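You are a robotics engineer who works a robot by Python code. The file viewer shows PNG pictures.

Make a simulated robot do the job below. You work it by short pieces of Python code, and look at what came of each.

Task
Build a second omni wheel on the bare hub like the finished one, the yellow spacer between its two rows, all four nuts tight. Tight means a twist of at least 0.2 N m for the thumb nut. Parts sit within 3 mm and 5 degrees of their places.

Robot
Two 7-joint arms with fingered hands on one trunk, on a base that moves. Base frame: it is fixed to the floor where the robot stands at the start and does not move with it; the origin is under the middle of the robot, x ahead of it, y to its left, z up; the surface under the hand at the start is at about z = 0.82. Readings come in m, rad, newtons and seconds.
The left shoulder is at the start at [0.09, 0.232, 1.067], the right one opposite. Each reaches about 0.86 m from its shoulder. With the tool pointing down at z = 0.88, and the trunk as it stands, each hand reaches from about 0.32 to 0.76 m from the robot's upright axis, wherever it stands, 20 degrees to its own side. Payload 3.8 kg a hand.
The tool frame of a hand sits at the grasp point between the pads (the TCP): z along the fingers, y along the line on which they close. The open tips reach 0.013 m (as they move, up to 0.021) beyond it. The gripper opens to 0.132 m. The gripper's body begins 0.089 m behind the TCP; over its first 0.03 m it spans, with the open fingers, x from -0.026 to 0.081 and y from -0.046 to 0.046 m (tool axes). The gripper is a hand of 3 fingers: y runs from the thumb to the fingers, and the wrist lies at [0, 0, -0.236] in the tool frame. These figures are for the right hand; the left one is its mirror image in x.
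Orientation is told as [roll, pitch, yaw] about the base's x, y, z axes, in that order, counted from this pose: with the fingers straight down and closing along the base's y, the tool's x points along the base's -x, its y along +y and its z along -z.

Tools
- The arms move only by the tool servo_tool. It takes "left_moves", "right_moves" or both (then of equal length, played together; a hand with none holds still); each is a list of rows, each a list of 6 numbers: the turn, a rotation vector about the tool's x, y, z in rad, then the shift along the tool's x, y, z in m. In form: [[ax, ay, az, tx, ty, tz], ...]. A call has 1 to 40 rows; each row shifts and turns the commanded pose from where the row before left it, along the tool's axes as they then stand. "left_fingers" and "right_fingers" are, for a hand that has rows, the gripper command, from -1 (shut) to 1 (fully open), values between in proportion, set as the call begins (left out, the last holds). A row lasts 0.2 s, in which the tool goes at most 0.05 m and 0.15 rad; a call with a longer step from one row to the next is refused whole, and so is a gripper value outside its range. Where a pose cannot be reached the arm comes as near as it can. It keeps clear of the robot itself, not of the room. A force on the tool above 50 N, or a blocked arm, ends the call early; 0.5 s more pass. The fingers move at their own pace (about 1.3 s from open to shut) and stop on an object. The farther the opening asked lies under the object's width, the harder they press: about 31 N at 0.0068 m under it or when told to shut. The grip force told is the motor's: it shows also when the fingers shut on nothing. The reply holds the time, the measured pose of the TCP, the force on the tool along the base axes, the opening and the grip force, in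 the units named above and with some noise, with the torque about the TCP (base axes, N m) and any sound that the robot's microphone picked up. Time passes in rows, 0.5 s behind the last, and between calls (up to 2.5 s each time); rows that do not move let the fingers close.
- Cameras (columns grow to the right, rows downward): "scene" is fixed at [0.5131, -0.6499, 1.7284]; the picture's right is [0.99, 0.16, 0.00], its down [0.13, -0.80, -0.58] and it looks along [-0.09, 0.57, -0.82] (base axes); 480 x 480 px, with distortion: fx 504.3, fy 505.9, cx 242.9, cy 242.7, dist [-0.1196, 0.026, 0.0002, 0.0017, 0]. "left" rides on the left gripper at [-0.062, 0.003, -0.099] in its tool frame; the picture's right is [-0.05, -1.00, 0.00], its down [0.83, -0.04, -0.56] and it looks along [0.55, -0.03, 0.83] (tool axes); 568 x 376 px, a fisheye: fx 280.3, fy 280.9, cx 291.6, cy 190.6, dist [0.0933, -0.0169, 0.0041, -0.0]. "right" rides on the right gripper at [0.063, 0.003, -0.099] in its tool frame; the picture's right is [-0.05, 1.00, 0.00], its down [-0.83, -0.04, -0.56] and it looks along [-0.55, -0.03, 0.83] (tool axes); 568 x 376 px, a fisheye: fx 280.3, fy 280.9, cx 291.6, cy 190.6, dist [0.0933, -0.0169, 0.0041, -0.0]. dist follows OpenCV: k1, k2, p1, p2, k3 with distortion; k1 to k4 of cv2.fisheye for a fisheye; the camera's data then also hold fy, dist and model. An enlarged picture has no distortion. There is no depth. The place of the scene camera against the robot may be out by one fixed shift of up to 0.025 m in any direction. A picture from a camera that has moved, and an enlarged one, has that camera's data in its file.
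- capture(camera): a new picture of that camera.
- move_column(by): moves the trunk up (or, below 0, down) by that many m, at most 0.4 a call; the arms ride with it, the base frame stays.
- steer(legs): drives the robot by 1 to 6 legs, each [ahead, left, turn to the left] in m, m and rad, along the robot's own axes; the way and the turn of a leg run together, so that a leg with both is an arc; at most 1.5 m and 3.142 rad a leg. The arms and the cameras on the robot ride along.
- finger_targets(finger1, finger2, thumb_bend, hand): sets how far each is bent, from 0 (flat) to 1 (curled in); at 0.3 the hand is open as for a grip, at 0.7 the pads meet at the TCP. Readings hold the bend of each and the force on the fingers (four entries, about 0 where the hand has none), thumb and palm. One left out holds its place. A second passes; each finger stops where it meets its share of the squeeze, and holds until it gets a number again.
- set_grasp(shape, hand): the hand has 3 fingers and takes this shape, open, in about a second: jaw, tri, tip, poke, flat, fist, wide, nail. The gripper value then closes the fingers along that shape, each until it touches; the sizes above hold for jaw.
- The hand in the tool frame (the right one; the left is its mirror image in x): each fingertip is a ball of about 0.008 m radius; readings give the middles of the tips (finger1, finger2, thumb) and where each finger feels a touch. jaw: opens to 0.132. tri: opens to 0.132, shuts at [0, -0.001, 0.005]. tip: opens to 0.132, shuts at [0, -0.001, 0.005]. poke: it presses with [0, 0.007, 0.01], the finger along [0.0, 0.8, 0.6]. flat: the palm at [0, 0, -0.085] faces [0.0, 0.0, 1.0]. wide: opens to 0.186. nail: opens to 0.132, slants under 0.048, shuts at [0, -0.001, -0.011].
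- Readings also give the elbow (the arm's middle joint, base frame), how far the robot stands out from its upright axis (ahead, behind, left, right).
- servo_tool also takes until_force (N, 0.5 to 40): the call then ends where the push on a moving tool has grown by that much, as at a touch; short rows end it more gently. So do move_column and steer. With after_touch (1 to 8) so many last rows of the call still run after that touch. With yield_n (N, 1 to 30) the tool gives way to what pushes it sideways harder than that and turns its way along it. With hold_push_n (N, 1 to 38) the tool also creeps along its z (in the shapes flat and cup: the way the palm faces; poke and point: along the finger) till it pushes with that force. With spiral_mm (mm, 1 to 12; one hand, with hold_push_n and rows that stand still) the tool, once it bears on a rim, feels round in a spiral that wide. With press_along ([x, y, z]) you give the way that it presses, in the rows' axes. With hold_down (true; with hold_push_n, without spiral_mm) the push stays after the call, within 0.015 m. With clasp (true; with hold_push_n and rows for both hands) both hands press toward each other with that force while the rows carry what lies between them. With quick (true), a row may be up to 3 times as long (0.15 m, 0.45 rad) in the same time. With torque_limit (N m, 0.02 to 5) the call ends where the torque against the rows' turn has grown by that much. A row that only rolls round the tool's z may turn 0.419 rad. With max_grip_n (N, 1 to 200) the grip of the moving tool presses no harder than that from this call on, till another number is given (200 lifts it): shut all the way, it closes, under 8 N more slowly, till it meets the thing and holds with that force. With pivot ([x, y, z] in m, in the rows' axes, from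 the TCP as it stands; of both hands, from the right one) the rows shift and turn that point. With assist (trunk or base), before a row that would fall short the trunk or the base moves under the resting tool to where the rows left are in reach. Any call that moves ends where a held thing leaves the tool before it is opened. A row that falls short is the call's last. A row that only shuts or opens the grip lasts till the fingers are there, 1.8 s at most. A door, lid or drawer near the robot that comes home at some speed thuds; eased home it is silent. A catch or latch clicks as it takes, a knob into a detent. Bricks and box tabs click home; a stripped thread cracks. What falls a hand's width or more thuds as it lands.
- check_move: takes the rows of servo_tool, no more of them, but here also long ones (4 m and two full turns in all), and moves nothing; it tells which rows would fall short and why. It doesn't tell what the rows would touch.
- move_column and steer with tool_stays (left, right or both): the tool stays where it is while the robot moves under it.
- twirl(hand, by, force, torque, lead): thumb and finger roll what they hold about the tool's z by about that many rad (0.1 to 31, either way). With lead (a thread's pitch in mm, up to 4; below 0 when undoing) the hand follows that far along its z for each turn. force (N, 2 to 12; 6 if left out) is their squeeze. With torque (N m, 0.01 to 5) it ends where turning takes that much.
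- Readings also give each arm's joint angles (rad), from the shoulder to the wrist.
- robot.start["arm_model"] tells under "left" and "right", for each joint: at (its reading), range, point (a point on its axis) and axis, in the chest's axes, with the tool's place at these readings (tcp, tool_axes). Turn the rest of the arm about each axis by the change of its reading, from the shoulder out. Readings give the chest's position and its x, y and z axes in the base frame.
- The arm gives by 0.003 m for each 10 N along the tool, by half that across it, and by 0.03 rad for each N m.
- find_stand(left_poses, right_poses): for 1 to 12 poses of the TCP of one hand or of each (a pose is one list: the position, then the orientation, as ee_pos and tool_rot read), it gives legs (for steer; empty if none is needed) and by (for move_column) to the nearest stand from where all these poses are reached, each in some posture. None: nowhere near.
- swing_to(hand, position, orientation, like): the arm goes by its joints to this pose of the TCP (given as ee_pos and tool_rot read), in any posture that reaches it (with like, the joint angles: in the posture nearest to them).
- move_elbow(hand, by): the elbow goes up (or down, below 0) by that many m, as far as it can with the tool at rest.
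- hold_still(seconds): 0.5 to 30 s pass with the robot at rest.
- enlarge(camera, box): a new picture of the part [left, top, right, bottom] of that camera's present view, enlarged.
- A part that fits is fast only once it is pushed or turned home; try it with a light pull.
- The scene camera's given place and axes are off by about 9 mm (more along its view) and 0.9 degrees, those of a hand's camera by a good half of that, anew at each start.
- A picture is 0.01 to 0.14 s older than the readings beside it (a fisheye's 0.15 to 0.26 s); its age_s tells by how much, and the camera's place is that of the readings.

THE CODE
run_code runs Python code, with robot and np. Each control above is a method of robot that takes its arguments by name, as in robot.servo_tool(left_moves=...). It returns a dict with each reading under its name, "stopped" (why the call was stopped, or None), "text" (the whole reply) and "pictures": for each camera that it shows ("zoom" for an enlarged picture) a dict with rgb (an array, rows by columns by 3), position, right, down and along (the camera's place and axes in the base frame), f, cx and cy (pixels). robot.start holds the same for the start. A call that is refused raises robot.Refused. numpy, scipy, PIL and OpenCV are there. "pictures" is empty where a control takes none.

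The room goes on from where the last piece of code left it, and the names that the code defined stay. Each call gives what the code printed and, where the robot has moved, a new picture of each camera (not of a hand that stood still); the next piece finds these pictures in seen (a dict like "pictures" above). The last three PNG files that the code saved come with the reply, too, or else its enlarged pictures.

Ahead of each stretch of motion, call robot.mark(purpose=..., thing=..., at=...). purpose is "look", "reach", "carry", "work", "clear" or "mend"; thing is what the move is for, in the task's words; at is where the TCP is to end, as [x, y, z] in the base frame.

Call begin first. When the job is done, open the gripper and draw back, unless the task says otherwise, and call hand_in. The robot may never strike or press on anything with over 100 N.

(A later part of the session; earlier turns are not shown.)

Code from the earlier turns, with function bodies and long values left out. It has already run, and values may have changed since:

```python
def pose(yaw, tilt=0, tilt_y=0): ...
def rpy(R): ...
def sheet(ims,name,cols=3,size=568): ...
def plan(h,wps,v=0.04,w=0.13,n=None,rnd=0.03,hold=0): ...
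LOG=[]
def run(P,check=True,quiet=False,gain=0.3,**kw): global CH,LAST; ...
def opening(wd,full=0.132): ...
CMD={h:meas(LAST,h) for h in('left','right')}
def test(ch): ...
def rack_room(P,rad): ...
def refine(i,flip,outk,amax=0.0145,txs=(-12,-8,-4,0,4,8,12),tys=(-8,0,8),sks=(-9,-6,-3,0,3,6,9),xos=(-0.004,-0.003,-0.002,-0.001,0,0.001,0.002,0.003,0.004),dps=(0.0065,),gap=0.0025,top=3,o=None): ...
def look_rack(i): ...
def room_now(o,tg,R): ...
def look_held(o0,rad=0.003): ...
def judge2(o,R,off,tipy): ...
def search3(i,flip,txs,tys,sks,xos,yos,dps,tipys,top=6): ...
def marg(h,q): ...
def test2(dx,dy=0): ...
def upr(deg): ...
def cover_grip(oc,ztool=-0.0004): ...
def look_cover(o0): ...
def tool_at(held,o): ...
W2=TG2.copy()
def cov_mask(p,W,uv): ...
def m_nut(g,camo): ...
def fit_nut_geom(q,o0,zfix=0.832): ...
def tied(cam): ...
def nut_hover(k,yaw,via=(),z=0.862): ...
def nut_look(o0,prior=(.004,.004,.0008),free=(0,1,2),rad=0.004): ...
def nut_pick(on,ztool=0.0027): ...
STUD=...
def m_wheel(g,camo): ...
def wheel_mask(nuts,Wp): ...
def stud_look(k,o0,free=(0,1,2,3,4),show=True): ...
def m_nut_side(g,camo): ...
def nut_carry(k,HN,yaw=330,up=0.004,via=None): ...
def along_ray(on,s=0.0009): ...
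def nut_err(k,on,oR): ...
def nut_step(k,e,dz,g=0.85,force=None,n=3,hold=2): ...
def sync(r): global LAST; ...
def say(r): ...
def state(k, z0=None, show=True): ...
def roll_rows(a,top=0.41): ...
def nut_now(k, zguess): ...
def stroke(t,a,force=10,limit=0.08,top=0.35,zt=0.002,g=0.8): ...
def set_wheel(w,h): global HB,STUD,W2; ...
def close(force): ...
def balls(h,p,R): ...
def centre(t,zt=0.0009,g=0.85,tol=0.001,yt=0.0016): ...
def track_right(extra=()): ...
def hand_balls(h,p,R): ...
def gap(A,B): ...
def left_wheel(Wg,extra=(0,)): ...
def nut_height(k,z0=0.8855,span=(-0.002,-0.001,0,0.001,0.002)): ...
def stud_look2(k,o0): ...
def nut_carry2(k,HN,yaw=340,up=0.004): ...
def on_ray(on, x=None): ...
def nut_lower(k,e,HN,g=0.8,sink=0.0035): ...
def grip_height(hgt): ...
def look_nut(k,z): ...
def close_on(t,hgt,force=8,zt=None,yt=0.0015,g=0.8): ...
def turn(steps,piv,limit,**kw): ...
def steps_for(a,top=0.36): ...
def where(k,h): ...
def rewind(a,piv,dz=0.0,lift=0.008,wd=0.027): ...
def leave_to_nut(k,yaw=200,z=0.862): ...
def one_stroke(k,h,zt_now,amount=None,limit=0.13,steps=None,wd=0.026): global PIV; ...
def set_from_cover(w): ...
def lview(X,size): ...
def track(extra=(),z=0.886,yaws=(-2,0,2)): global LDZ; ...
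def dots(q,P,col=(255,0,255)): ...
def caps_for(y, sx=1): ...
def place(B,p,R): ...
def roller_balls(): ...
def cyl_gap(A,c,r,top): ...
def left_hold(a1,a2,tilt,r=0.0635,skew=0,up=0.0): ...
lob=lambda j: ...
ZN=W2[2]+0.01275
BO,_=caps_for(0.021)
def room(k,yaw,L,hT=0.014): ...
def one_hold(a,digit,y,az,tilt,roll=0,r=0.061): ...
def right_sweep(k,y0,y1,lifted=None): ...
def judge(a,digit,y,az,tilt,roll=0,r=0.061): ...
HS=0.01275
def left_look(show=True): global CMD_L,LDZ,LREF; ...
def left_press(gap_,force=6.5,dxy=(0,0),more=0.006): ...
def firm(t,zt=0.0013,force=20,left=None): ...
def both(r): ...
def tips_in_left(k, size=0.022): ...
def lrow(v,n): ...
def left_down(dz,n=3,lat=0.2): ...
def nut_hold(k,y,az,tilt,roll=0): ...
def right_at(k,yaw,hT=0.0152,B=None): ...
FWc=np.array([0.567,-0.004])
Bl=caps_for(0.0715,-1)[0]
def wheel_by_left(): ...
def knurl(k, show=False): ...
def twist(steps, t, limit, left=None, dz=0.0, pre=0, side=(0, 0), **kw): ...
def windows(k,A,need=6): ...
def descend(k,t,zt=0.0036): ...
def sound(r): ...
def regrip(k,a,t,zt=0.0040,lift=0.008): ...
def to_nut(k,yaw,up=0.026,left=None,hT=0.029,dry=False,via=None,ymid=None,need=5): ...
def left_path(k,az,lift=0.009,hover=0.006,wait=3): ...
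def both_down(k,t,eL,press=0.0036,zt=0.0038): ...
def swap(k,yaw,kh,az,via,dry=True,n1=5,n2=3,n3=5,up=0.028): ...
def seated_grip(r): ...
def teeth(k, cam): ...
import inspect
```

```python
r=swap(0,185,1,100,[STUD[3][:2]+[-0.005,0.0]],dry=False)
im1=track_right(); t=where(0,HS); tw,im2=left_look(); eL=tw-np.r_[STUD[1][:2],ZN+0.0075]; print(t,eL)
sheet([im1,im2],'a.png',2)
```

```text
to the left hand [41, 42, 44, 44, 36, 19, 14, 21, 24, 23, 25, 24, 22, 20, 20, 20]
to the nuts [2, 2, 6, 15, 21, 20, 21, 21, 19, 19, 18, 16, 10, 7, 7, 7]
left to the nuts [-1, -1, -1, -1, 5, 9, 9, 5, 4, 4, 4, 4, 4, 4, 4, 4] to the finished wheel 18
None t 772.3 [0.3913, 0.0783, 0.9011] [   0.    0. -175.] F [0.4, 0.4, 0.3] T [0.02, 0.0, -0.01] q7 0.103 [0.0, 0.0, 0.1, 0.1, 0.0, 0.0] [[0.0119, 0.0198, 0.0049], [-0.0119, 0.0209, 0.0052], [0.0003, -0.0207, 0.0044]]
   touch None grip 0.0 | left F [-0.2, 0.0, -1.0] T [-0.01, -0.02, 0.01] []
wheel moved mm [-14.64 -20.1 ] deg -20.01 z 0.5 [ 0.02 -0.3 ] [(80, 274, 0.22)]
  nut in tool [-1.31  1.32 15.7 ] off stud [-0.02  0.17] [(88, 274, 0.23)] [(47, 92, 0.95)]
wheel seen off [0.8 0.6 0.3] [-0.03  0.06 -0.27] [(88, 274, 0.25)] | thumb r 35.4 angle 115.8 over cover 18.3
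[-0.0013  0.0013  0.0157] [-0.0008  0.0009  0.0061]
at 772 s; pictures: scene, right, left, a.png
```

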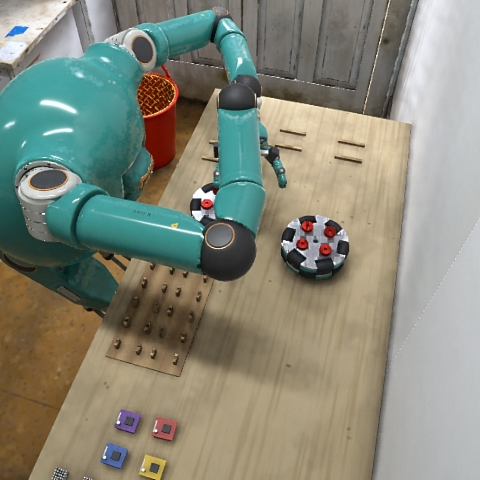

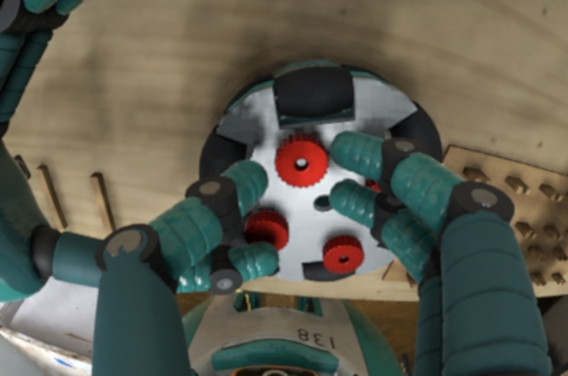

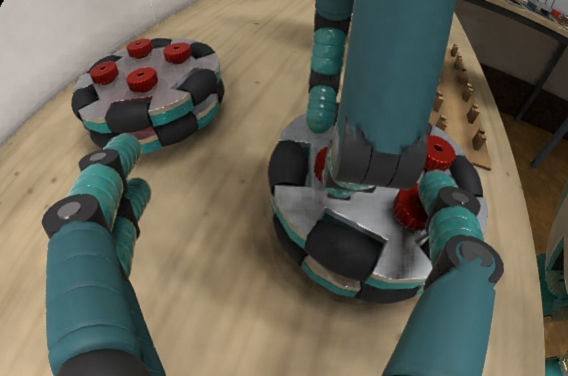

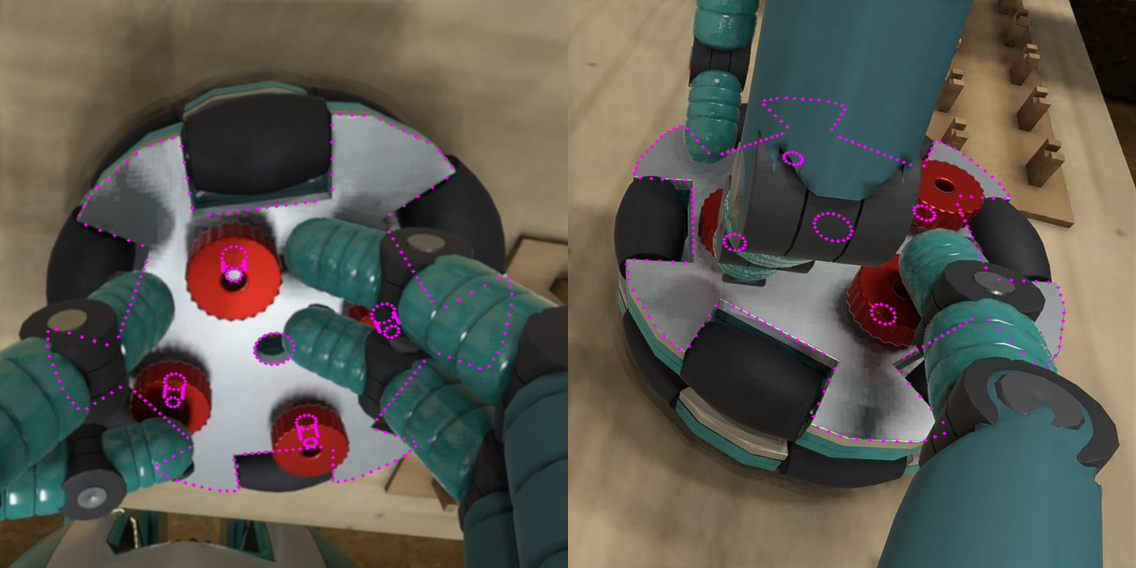

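```python
t=both_down(0,t,eL,press=0.005,zt=0.004); print(t)
```

```text
None t 773.5 [0.3907, 0.0778, 0.8881] [   0.    0. -175.] F [0.2, 0.5, 0.5] T [0.02, 0.01, 0.0] q7 0.11 [0.0, 0.0, 0.1, 0.1, 0.0, 0.0] [[0.0119, 0.0198, 0.0049], [-0.0119, 0.0209, 0.0052], [0.0003, -0.0207, 0.0044]]
   touch None grip 0.2 | left F [3.1, 3.9, 9.9] T [-0.15, 0.74, -0.29] []
   left thumb 9.9
  nut in tool [-0.54  1.68  3.42] off stud [-0.02  0.26] [(83, 274, 0.28)] [(40, 92, 1.16)]
[-0.0005  0.0017  0.0034]
at 774 s; pictures: scene, right, left, 3130_zoom.png, 3132_zoom.png
```

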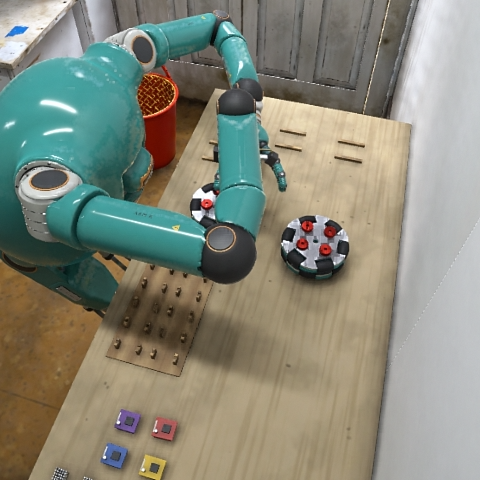

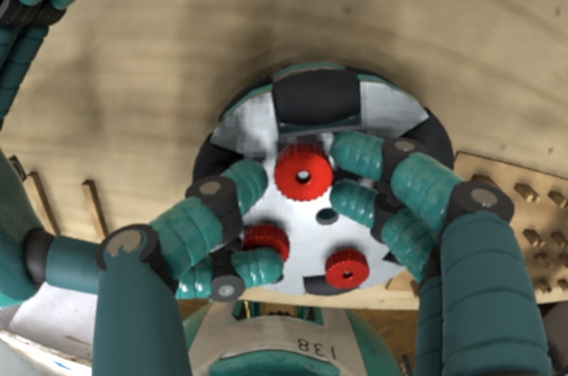

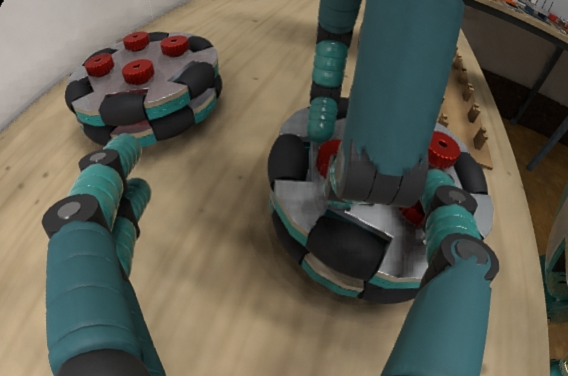

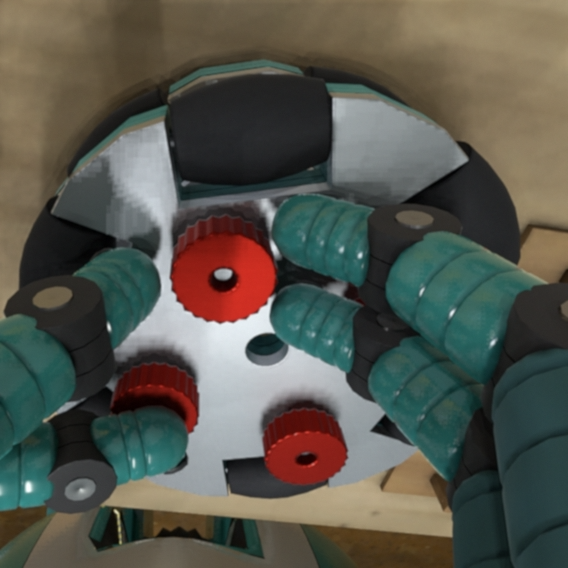

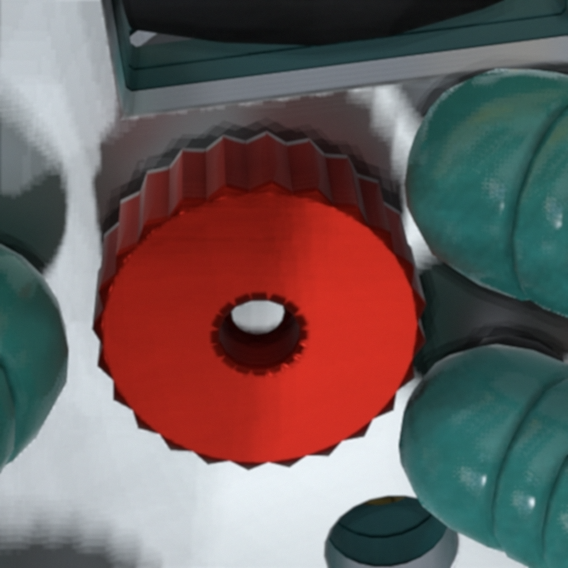

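```python
r=close_on(t,HS,8,zt=0.0026); both(r); t=where(0,HS); print('seated',seated_grip(r)); ph0=teeth(0,'right')
```

```text
None t 774.9 [0.3909, 0.0778, 0.8881] [   0.     0.  -175.2] F [1.2, -0.3, 0.4] T [-0.01, 0.03, -0.01] q7 0.11 [2.6, 3.0, 0.0, 0.1, 5.6, 0.1] [[0.012, 0.0169, 0.0054], [-0.0121, 0.0157, 0.0054], [0.0002, -0.0173, 0.0029]]
None t 774.9 [0.3909, 0.0778, 0.8881] [   0.     0.  -175.2] F [1.2, -0.3, 0.4] T [-0.01, 0.03, -0.01] q7 0.11 [2.6, 3.0, 0.0, 0.1, 5.6, 0.1] [[0.012, 0.0169, 0.0054], [-0.0121, 0.0157, 0.0054], [0.0002, -0.0173, 0.0029]]
   touch [[0.0083, 0.0117, 0.0051], [-0.0079, 0.0114, 0.0054], [-0.0003, -0.0105, 0.0036]] grip 7.6 | left F [2.7, 2.4, 9.0] T [-0.15, 0.65, -0.24] []
  nut in tool [-0.38  1.79  2.77] off stud [-0.01  0.18] [(72, 274, 0.24)] [(30, 92, 1.17)]
seated True
   nut 0 right teeth: against wheel 4.1 against hand 8.8 arc 84 amp mm 0.17 rms 0.025
at 775 s; pictures: scene, right, 3138_zoom.png, 3140_zoom.png, 3142_zoom.png
```

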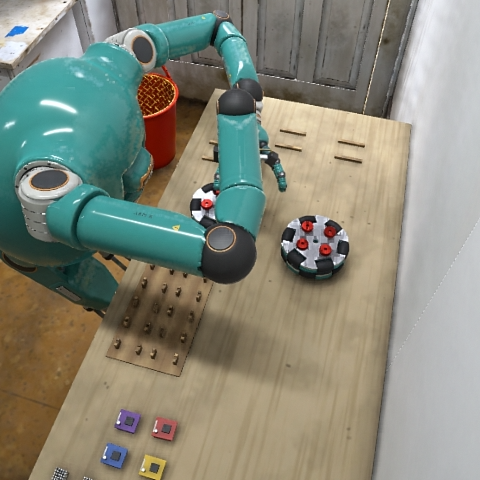

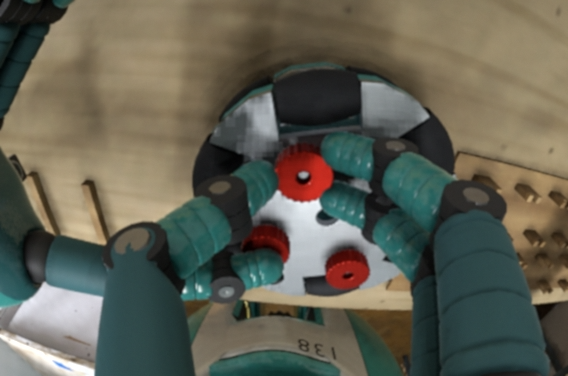

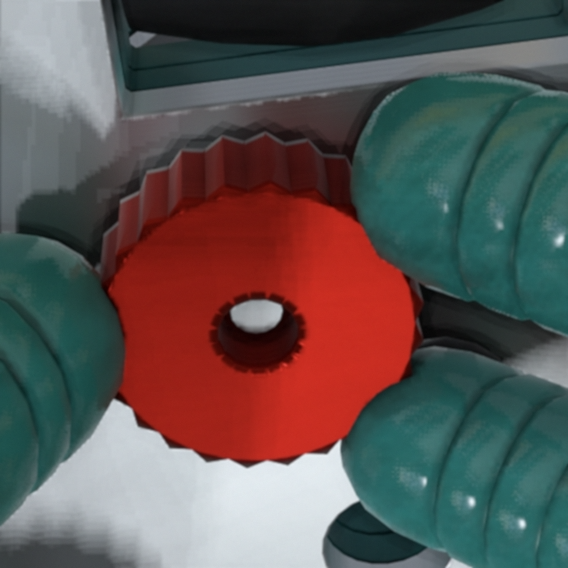

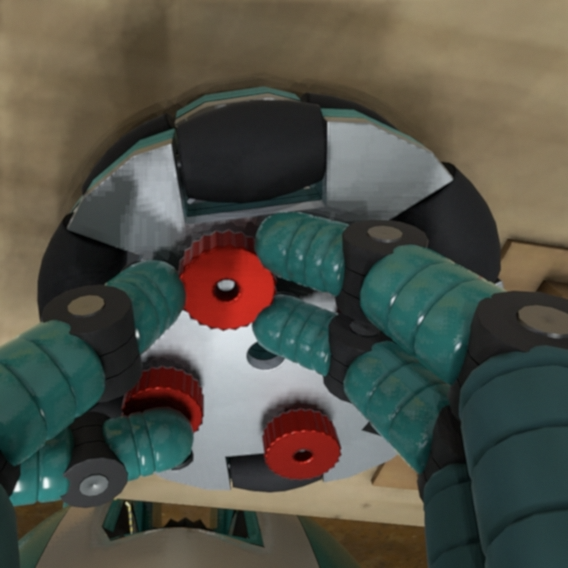

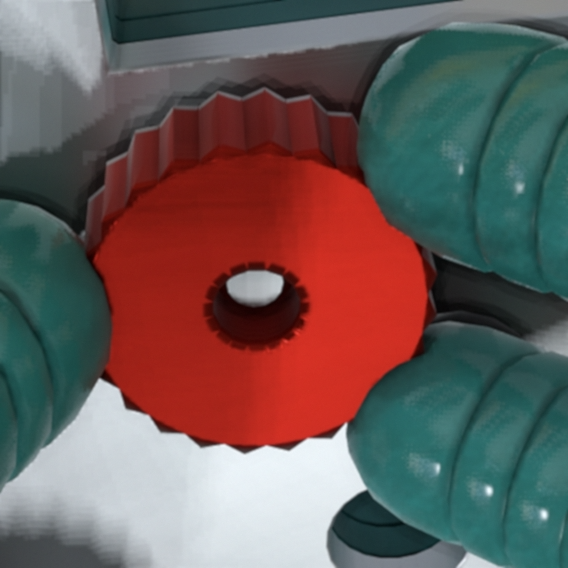

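```python
r=twist([0.07]+[0.11]*5+[0.07],[-0.0005,0.0018],0.29,pre=3,max_grip_n=28,right_fingers=opening(0.006))
im=wheel_by_left(); ph1=teeth(0,'right')
```

```text
stopped in row 8 (right hand): the torque grew by the amount asked; the commanded pose is now the measured one t 777.4 [0.3909, 0.0785, 0.891] [ -0.3   0.1 162.9] F [-0.3, -2.5, 6.2] T [0.08, -0.07, 0.06] q7 0.49 [12.3, 11.6, 0.0, 0.0, 35.8, 0.0] [[0.0125, 0.0138, 0.004], [-0.0114, 0.0137, 0.0035], [0.0006, -0.009, 0.0005]]
   touch [[0.0077, 0.0114, 0.0087], [-0.0082, 0.0108, 0.0079], [0.0007, -0.0103, 0.0088]] grip 28.3 | left F [-0.1, 0.4, 1.4] T [-0.03, 0.04, -0.01] []
   turned 0.383 of 0.69
   left camera: wheel moved mm [-14.4 -20.2] deg -20.86 tilt [-0.27  0.15] [(87, 274, 0.22)]
   nut 0 right teeth: against wheel 10.7 against hand 7.8 arc 66 amp mm 0.19 rms 0.015
at 777 s; pictures: scene, right, 3146_zoom.png, 3148_zoom.png, 3150_zoom.png
```

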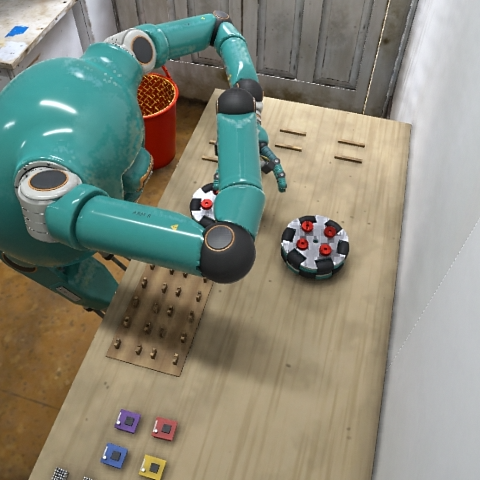

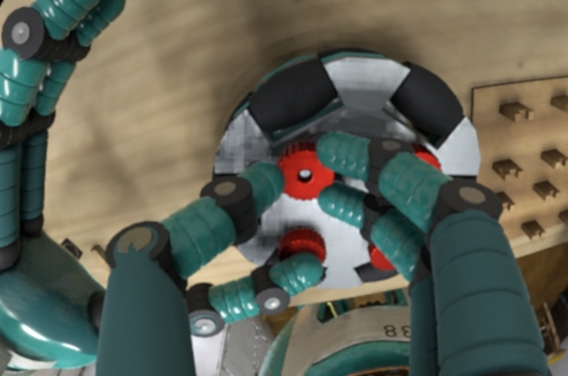

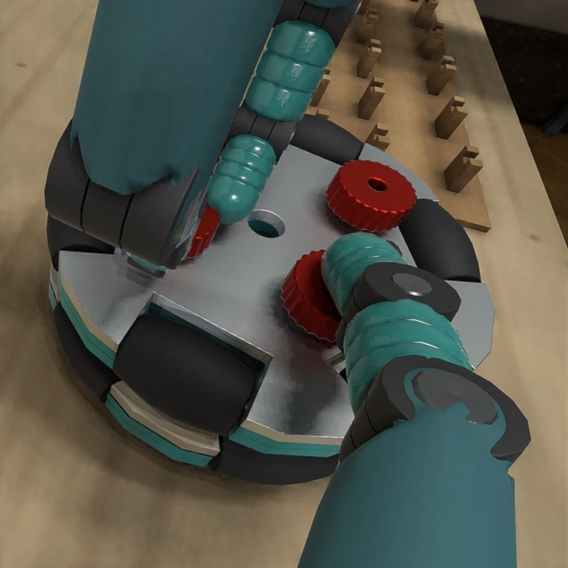

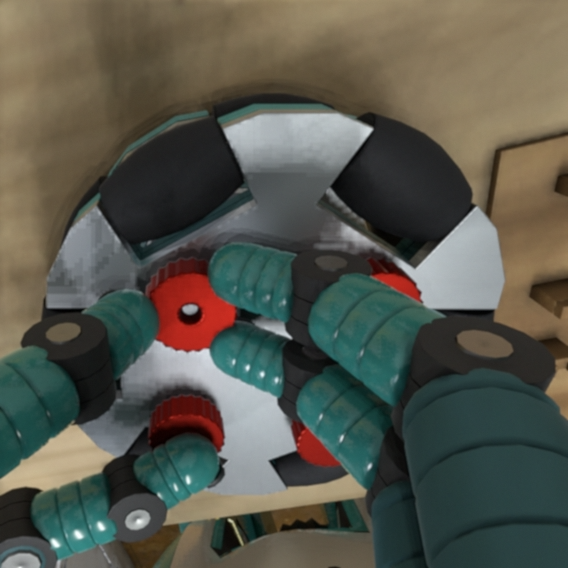

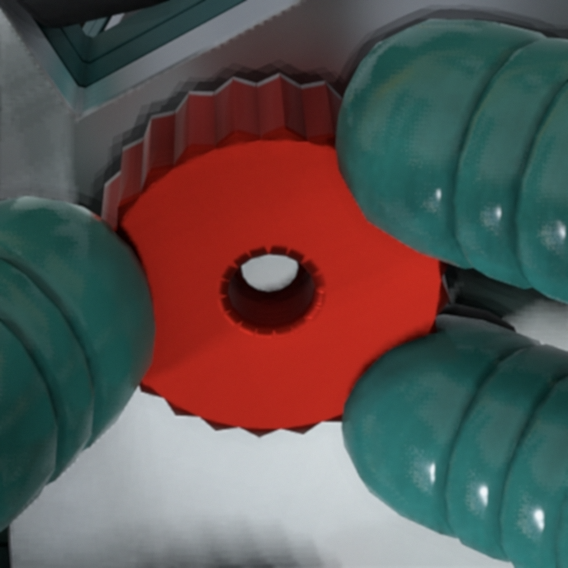

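```python
for az in (80,86,92,98):
    L_=place(Bl,*nut_hold(0,0.0715,az,71))
    print(az,'fin',round(cyl_gap(L_,FWc,0.073,0.8765).min()*1000),[(y,round(gap(place(BO,np.r_[STUD[1][:2],W2[2]+0.0155]-pose(y)@[0,0.0018,0],pose(y)),L_)*1000)) for y in range(250,129,-10)])
print([(y,round(min(cyl_gap(place(BO,np.r_[STUD[1][:2],W2[2]+0.0155]-pose(y)@[0,0.0018,0],pose(y)),STUD[j],0.012,ZN).min() for j in (0,2,3))*1000)) for y in range(250,129,-10)])
print(ph0,ph1)
teeth(1,'right'); teeth(1,'left')
```

```text
80 fin -4 [(250, -10), (240, -9), (230, -9), (220, -8), (210, -3), (200, 3), (190, 10), (180, 16), (170, 19), (160, 23), (150, 19), (140, 12), (130, 6)]
86 fin 0 [(250, -12), (240, -9), (230, -10), (220, -8), (210, -3), (200, 3), (190, 9), (180, 15), (170, 19), (160, 21), (150, 16), (140, 9), (130, 2)]
92 fin 13 [(250, -14), (240, -10), (230, -10), (220, -7), (210, -3), (200, 3), (190, 9), (180, 15), (170, 19), (160, 16), (150, 11), (140, 5), (130, 0)]
98 fin 28 [(250, -16), (240, -11), (230, -11), (220, -8), (210, -3), (200, 2), (190, 9), (180, 15), (170, 17), (160, 12), (150, 6), (140, 0), (130, -4)]
[(250, 3), (240, 2), (230, 1), (220, 1), (210, 2), (200, 3), (190, 1), (180, 1), (170, 2), (160, 3), (150, 2), (140, 1), (130, 1)]
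(np.float64(13.645992464392707), np.float64(4.06790335369395), np.float64(8.79919043588535)) (np.float64(5.720765160099951), np.float64(10.707771550803841), np.float64(7.82886400440691))
   nut 1 right not seen
   nut 1 left not seen
at 777 s; pictures: 3155_zoom.png, 3157_zoom.png, 3159_zoom.png
```

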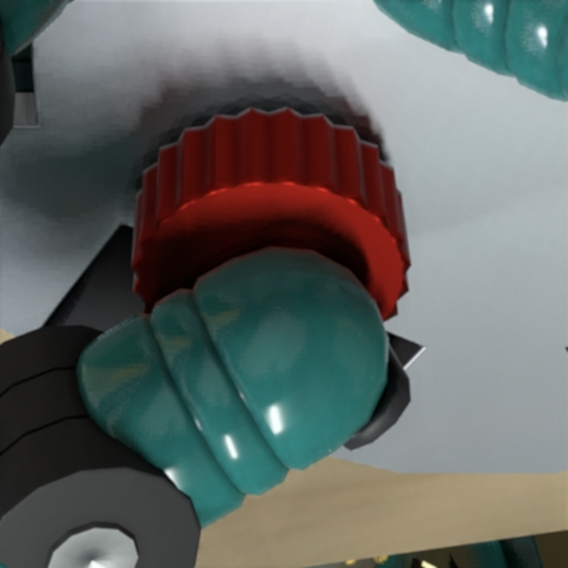

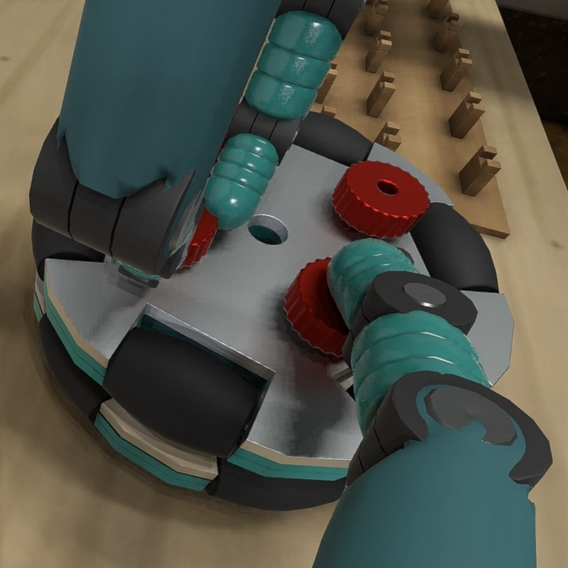

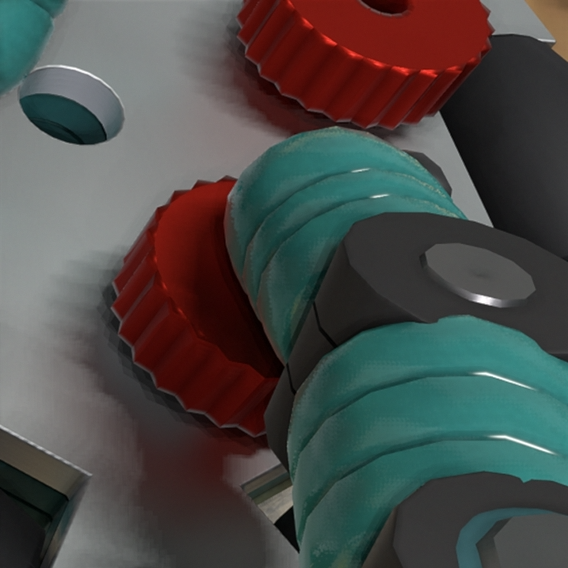

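```python
for via,n in (([STUD[3][:2]+[0.0,0.0],STUD[2][:2]+[0.005,0.0]],(5,3,5)),([STUD[3][:2]+[-0.003,-0.003],STUD[2][:2]+[0.005,-0.003]],(5,4,5)),([STUD[3][:2]+[-0.003,-0.003],STUD[2][:2]+[0.005,-0.003]],(6,3,6))):
    swap(1,187,0,93,via,dry=True,n1=n[0],n2=n[1],n3=n[2],up=0.025)
```

```text
to the left hand [26, 25, 27, 34, 30, 20, 12, 20, 36, 38, 25, 16, 13, 13, 13, 13]
to the nuts [2, 4, 12, 18, 19, 21, 22, 22, 23, 20, 19, 17, 11, 7, 7, 7]
left to the nuts [-1, -1, -1, -1, 6, 9, 10, 8, 7, 7, 7, 7, 7, 7, 7, 7] to the finished wheel 19
not run; every row is in reach
to the left hand [26, 25, 26, 34, 30, 23, 16, 15, 28, 38, 35, 24, 15, 13, 13, 13, 13]
to the nuts [2, 3, 11, 18, 19, 20, 23, 23, 23, 22, 20, 19, 16, 11, 7, 7, 7]
left to the nuts [-1, -1, -1, -1, 5, 9, 11, 9, 8, 7, 7, 7, 7, 7, 7, 7, 7] to the finished wheel 19
not run; every row is in reach
to the left hand [26, 25, 26, 32, 33, 30, 21, 15, 21, 35, 39, 32, 22, 15, 13, 13, 13, 13]
to the nuts [2, 3, 10, 18, 19, 20, 22, 23, 23, 23, 21, 19, 18, 16, 11, 7, 7, 7]
left to the nuts [-1, -1, -1, -1, -1, 6, 9, 10, 8, 7, 7, 7, 7, 7, 7, 7, 7, 7] to the finished wheel 19
not run; every row is in reach
at 777 s; pictures: scene
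```

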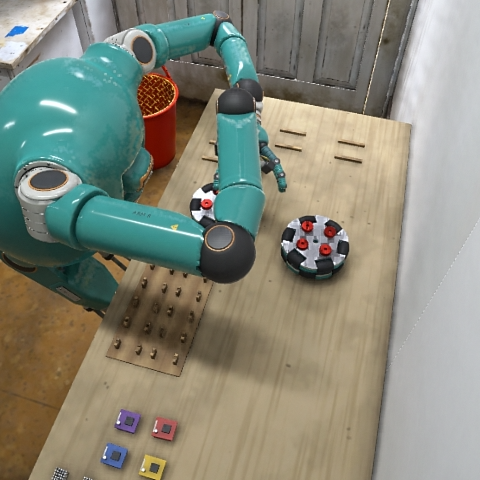

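```python
r=swap(1,187,0,93,[STUD[3][:2]+[-0.003,-0.003],STUD[2][:2]+[0.005,-0.003]],dry=False,n1=5,n2=4,n3=5,up=0.025)
im1=track_right(); t=where(1,HS); tw,im2=left_look(); eL=tw-np.r_[STUD[0][:2],ZN+0.0075]; print(t,eL)
for k in range(4): teeth(k,'right')
sheet([im1,im2],'a.png',2)
```

```text
to the left hand [26, 25, 26, 34, 30, 23, 16, 15, 28, 38, 35, 24, 15, 13, 13, 13, 13]
to the nuts [2, 3, 11, 18, 19, 20, 23, 23, 23, 22, 20, 19, 16, 11, 7, 7, 7]
left to the nuts [-1, -1, -1, -1, 5, 9, 11, 9, 8, 7, 7, 7, 7, 7, 7, 7, 7] to the finished wheel 19
None t 782.4 [0.3459, 0.0959, 0.8997] [  -0.2   -0.1 -173. ] F [0.7, 0.1, -0.6] T [-0.01, 0.01, -0.01] q7 0.243 [0.1, 0.1, 0.0, 0.1, 0.1, 0.0] [[0.0122, 0.0211, 0.0049], [-0.012, 0.0211, 0.0052], [0.0001, -0.0232, 0.0038]]
   touch None grip 0.2 | left F [-0.3, 0.1, -0.5] T [0.0, 0.03, -0.05] []
wheel moved mm [-14.49 -19.91] deg -20.51 z 0.58 [ 0.01 -0.29] [(119, 274, 0.3)]
  nut in tool [-0.87  2.11 14.2 ] off stud [-0.18  0.14] [(112, 274, 0.32)] [(46, 92, 1.06)]
wheel seen off [ 0.4  1.5 -0.9] [-0.16  0.06 -0.  ] [(99, 274, 0.18)] | thumb r 34.8 angle 22.1 over cover 20.8
[-0.0009  0.0021  0.0142] [ 0.0016 -0.001   0.0085]
   nut 0 right not seen
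   nut 1 right teeth: against wheel 7.9 against hand 10.1 arc 150 amp mm 0.17 rms 0.076
   nut 2 right not seen
   nut 3 right teeth: against wheel 3.4 against hand 5.5 arc 150 amp mm 0.13 rms 0.138
at 782 s; pictures: scene, right, left, a.png
```

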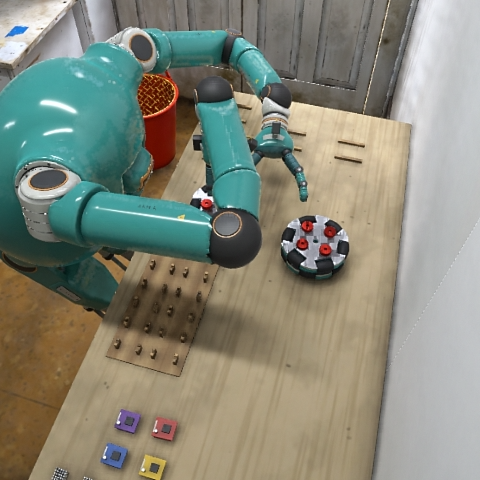

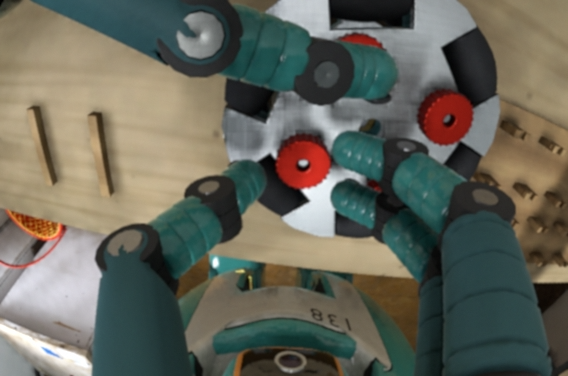

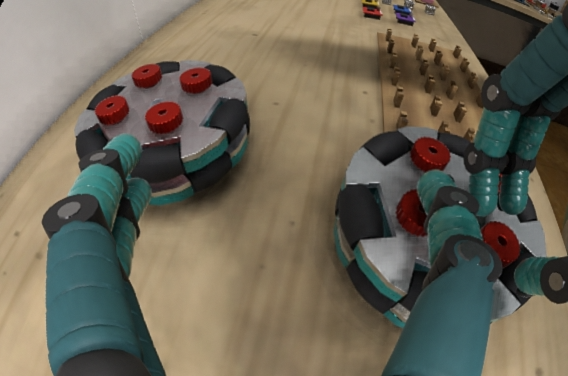

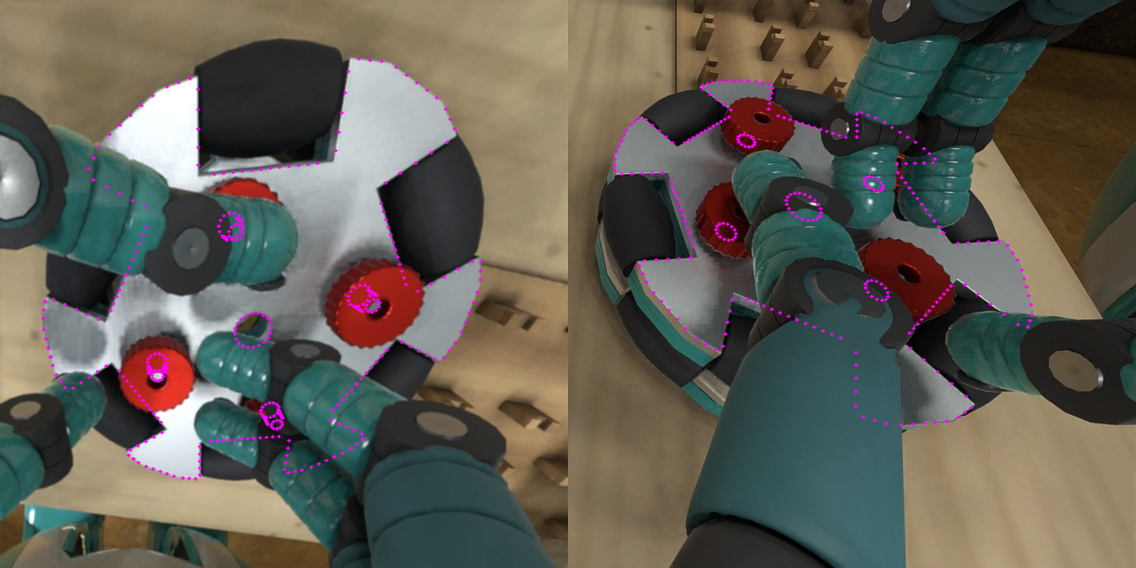

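```python
t=both_down(1,t,eL,press=0.0042,zt=0.0042); print(t)
```

```text
None t 783.5 [0.345, 0.0952, 0.8894] [  -0.2   -0.1 -173. ] F [-0.3, -0.9, 0.5] T [-0.03, 0.01, 0.0] q7 0.246 [0.0, 0.0, 0.0, 0.0, 0.0, 0.1] [[0.0122, 0.0211, 0.0049], [-0.012, 0.0211, 0.0052], [0.0001, -0.0232, 0.0038]]
   touch None grip 0.1 | left F [1.7, 0.3, 7.3] T [-0.09, 0.63, -0.03] []
   left thumb 7.8
  nut in tool [-0.11  1.38  4.61] off stud [-0.19  0.22] [(108, 274, 0.33)] [(40, 92, 1.2)]
[-0.0001  0.0014  0.0046]
at 784 s; pictures: scene, right, left, 3193_zoom.png, 3195_zoom.png
```

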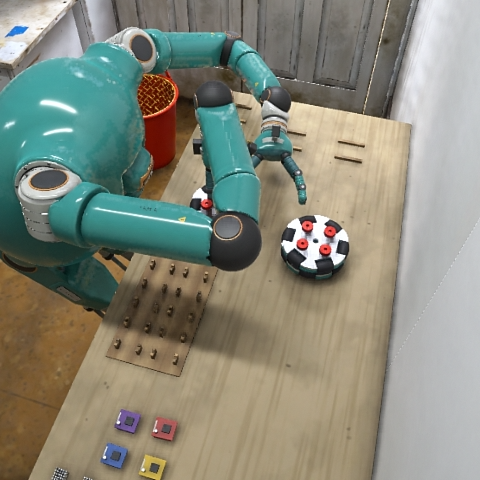

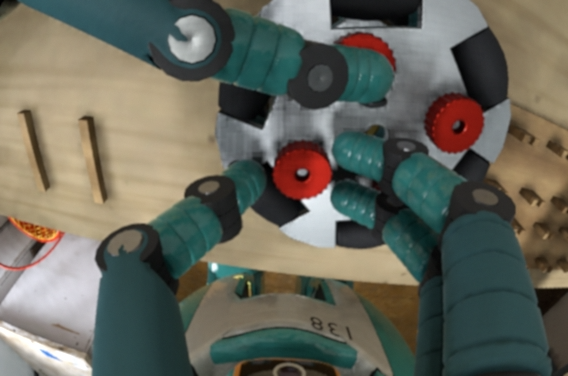

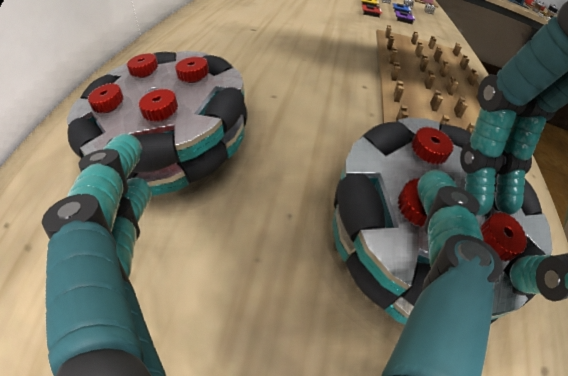

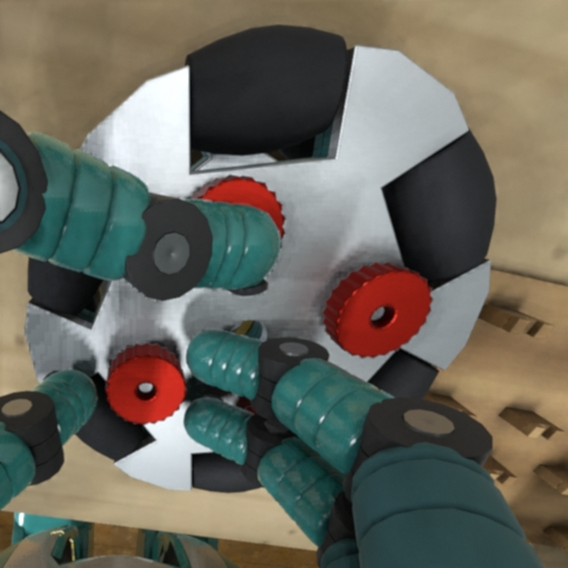

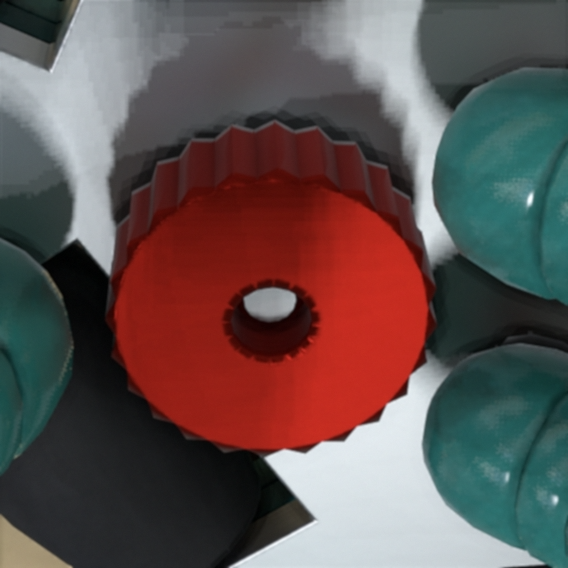

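```python
r=close_on(t,HS,8,zt=0.0028); both(r); t=where(1,HS); print('seated',seated_grip(r)); ph0=teeth(1,'right')
```

```text
None t 784.6 [0.3449, 0.0953, 0.8879] [  -0.2   -0.1 -173. ] F [-0.1, 1.7, 0.2] T [0.01, -0.01, 0.0] q7 0.244 [2.1, 3.1, 0.1, 0.0, 6.2, 0.1] [[0.0118, 0.0156, 0.0046], [-0.0118, 0.0166, 0.0051], [0.0002, -0.0176, 0.0044]]
None t 784.6 [0.3449, 0.0953, 0.8879] [  -0.2   -0.1 -173. ] F [-0.1, 1.7, 0.2] T [0.01, -0.01, 0.0] q7 0.244 [2.1, 3.1, 0.1, 0.0, 6.2, 0.1] [[0.0118, 0.0156, 0.0046], [-0.0118, 0.0166, 0.0051], [0.0002, -0.0176, 0.0044]]
   touch [[0.0071, 0.0118, 0.0046], [-0.0079, 0.0126, 0.0051], [0.0014, -0.0103, 0.0044]] grip 5.3 | left F [0.4, 0.0, 8.3] T [-0.08, 0.62, -0.07] []
  nut in tool [-0.97  1.7   2.93] off stud [-0.31  0.08] [(103, 274, 0.31)] [(32, 92, 1.15)]
seated True
   nut 1 right teeth: against wheel 7.4 against hand 9.6 arc 94 amp mm 0.16 rms 0.065
at 785 s; pictures: scene, right, 3201_zoom.png, 3203_zoom.png, 3205_zoom.png
```

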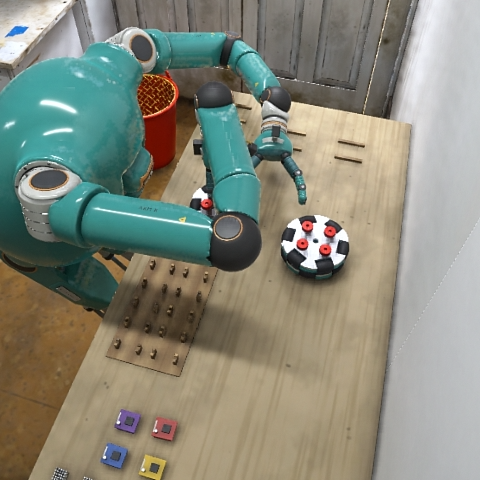

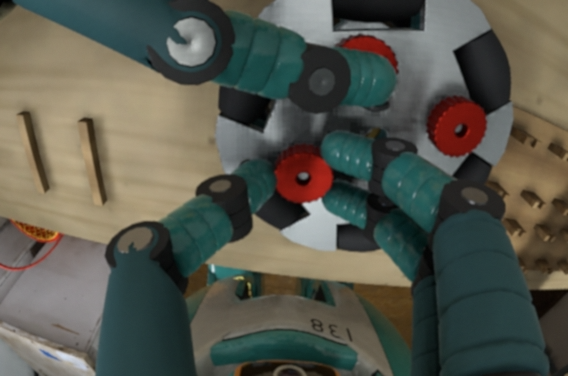

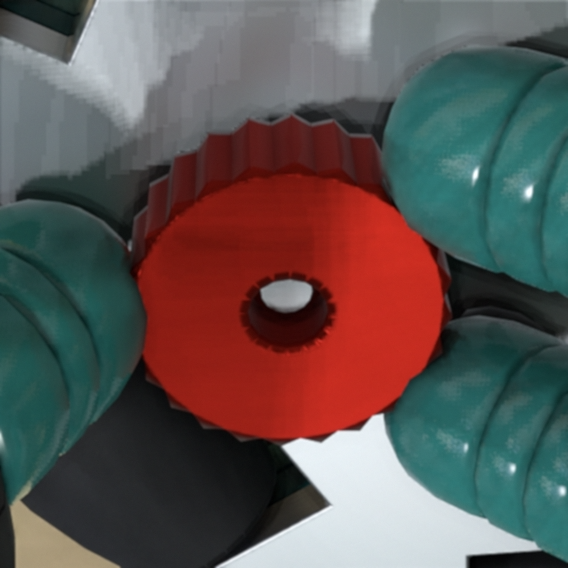

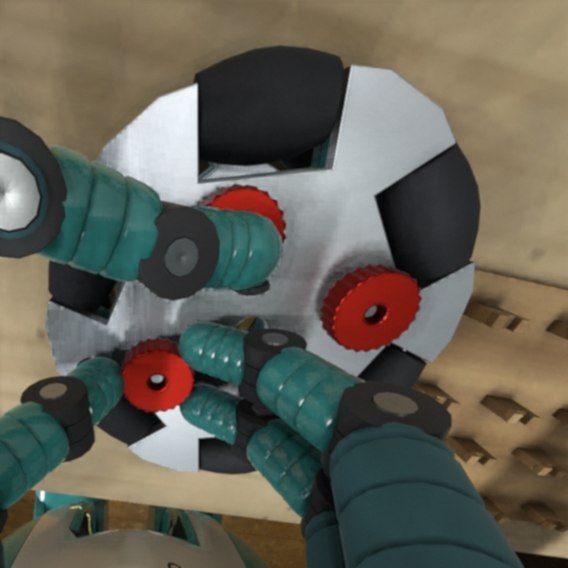

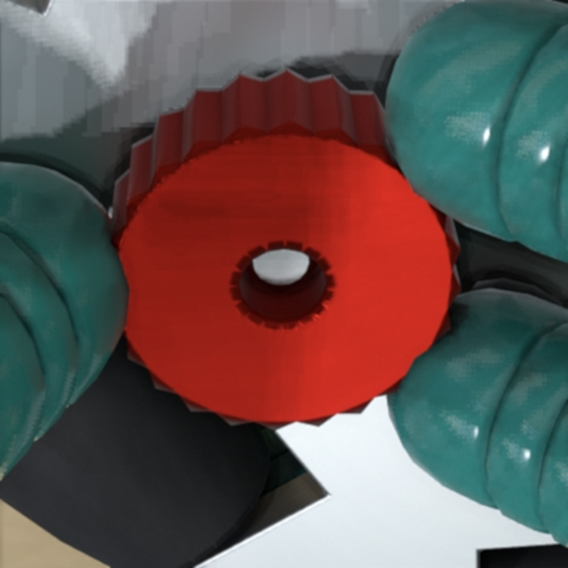

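```python
r=twist([0.07,0.08,0.07],[-0.0007,0.0018],0.36,pre=3,max_grip_n=28,right_fingers=opening(0.006))
im=wheel_by_left(); ph1=teeth(1,'right'); ph1=teeth(1,'right')
```

```text
None t 786.3 [0.3473, 0.096, 0.8864] [ -0.1  -0.2 174.6] F [3.4, 0.7, -0.3] T [-0.02, 0.0, 0.2] q7 0.45 [15.8, 13.0, 0.0, 0.0, 24.6, 0.1] [[0.0119, 0.0142, 0.0033], [-0.0115, 0.0161, 0.0052], [-0.0004, -0.0147, 0.0038]]
   touch [[0.0075, 0.0105, 0.004], [-0.0082, 0.0117, 0.005], [-0.0015, -0.0098, 0.0037]] grip 27.9 | left F [1.6, 0.8, 8.2] T [-0.08, 0.64, -0.01] []
   turned 0.216 of 0.22
   left camera: wheel moved mm [-15.  -21.1] deg -20.56 tilt [-0.1  0.1] [(88, 274, 0.23)]
   nut 1 right teeth: against wheel 7.8 against hand 6.4 arc 82 amp mm 0.09 rms 0.061
   nut 1 right teeth: against wheel 7.6 against hand 6.3 arc 83 amp mm 0.09 rms 0.062
at 786 s; pictures: scene, right, 3213_zoom.png, 3215_zoom.png, 3217_zoom.png
```

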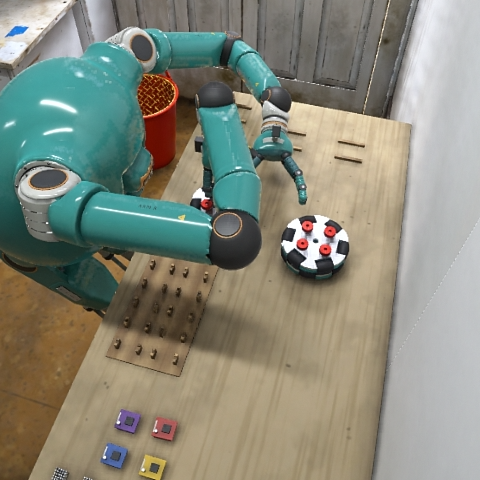

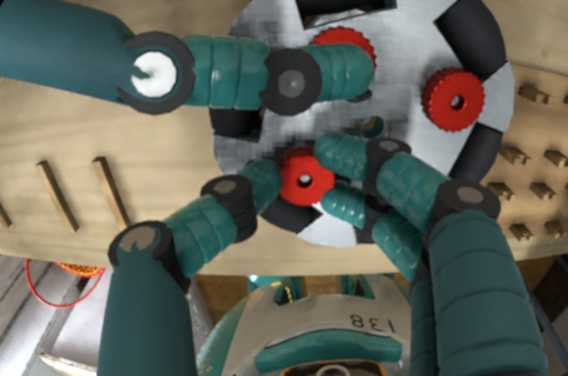

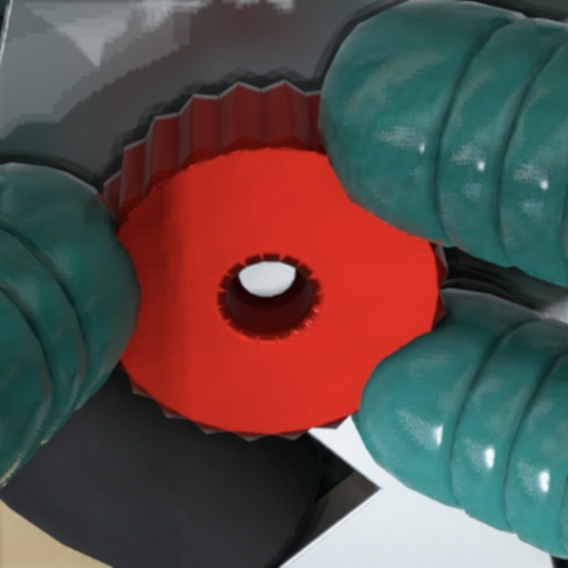

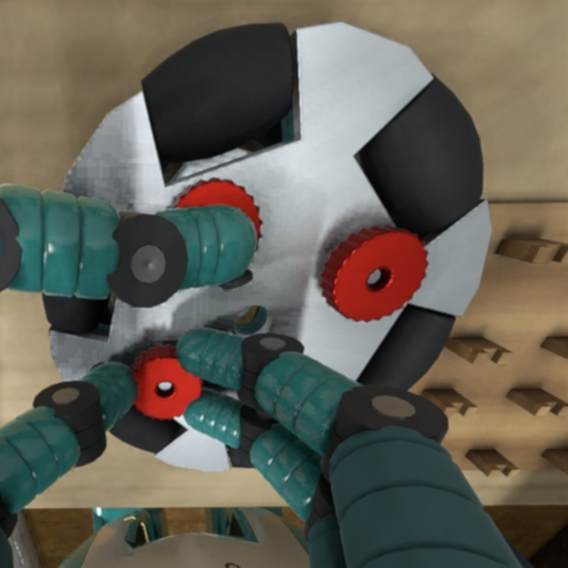

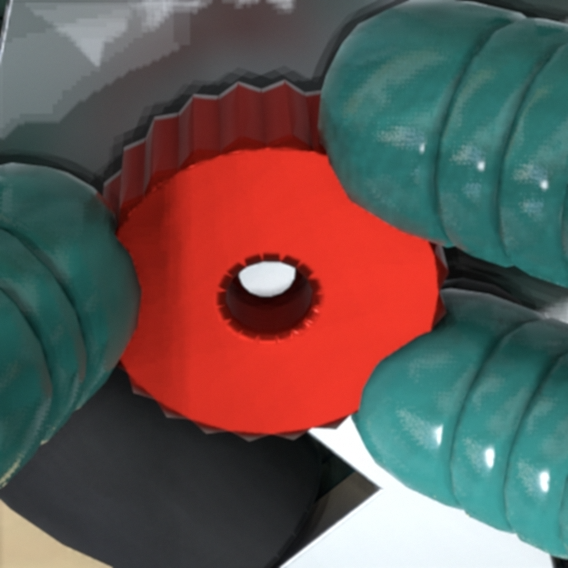

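```python
r=twist([0.10,0.10,0.06],[-0.0007,0.0018],0.11)
im=wheel_by_left(); ph2=teeth(1,'right')
```

```text
stopped in row 3 (right hand): the torque grew by the amount asked; the commanded pose is now the measured one t 787.4 [0.3487, 0.0958, 0.8873] [  0.1  -0.1 166.2] F [2.6, 0.7, 0.6] T [0.01, 0.05, 0.12] q7 0.592 [13.7, 15.6, 0.1, 0.1, 25.6, 0.0] [[0.012, 0.0127, 0.0044], [-0.0116, 0.0172, 0.0041], [-0.0004, -0.0147, 0.0038]]
   touch [[0.0061, 0.0093, 0.0044], [-0.0092, 0.013, 0.0052], [-0.0002, -0.0097, 0.0038]] grip 28.2 | left F [0.1, 0.3, 0.7] T [0.0, 0.09, -0.02] []
   turned 0.146 of 0.26
   left camera: wheel moved mm [-14.8 -21.3] deg -20.6 tilt [-0.45  0.08] [(84, 274, 0.22)]
   nut 1 right teeth: against wheel 4.1 against hand 12.0 arc 90 amp mm 0.15 rms 0.042
at 787 s; pictures: scene, right, 3221_zoom.png, 3223_zoom.png, 3225_zoom.png
```

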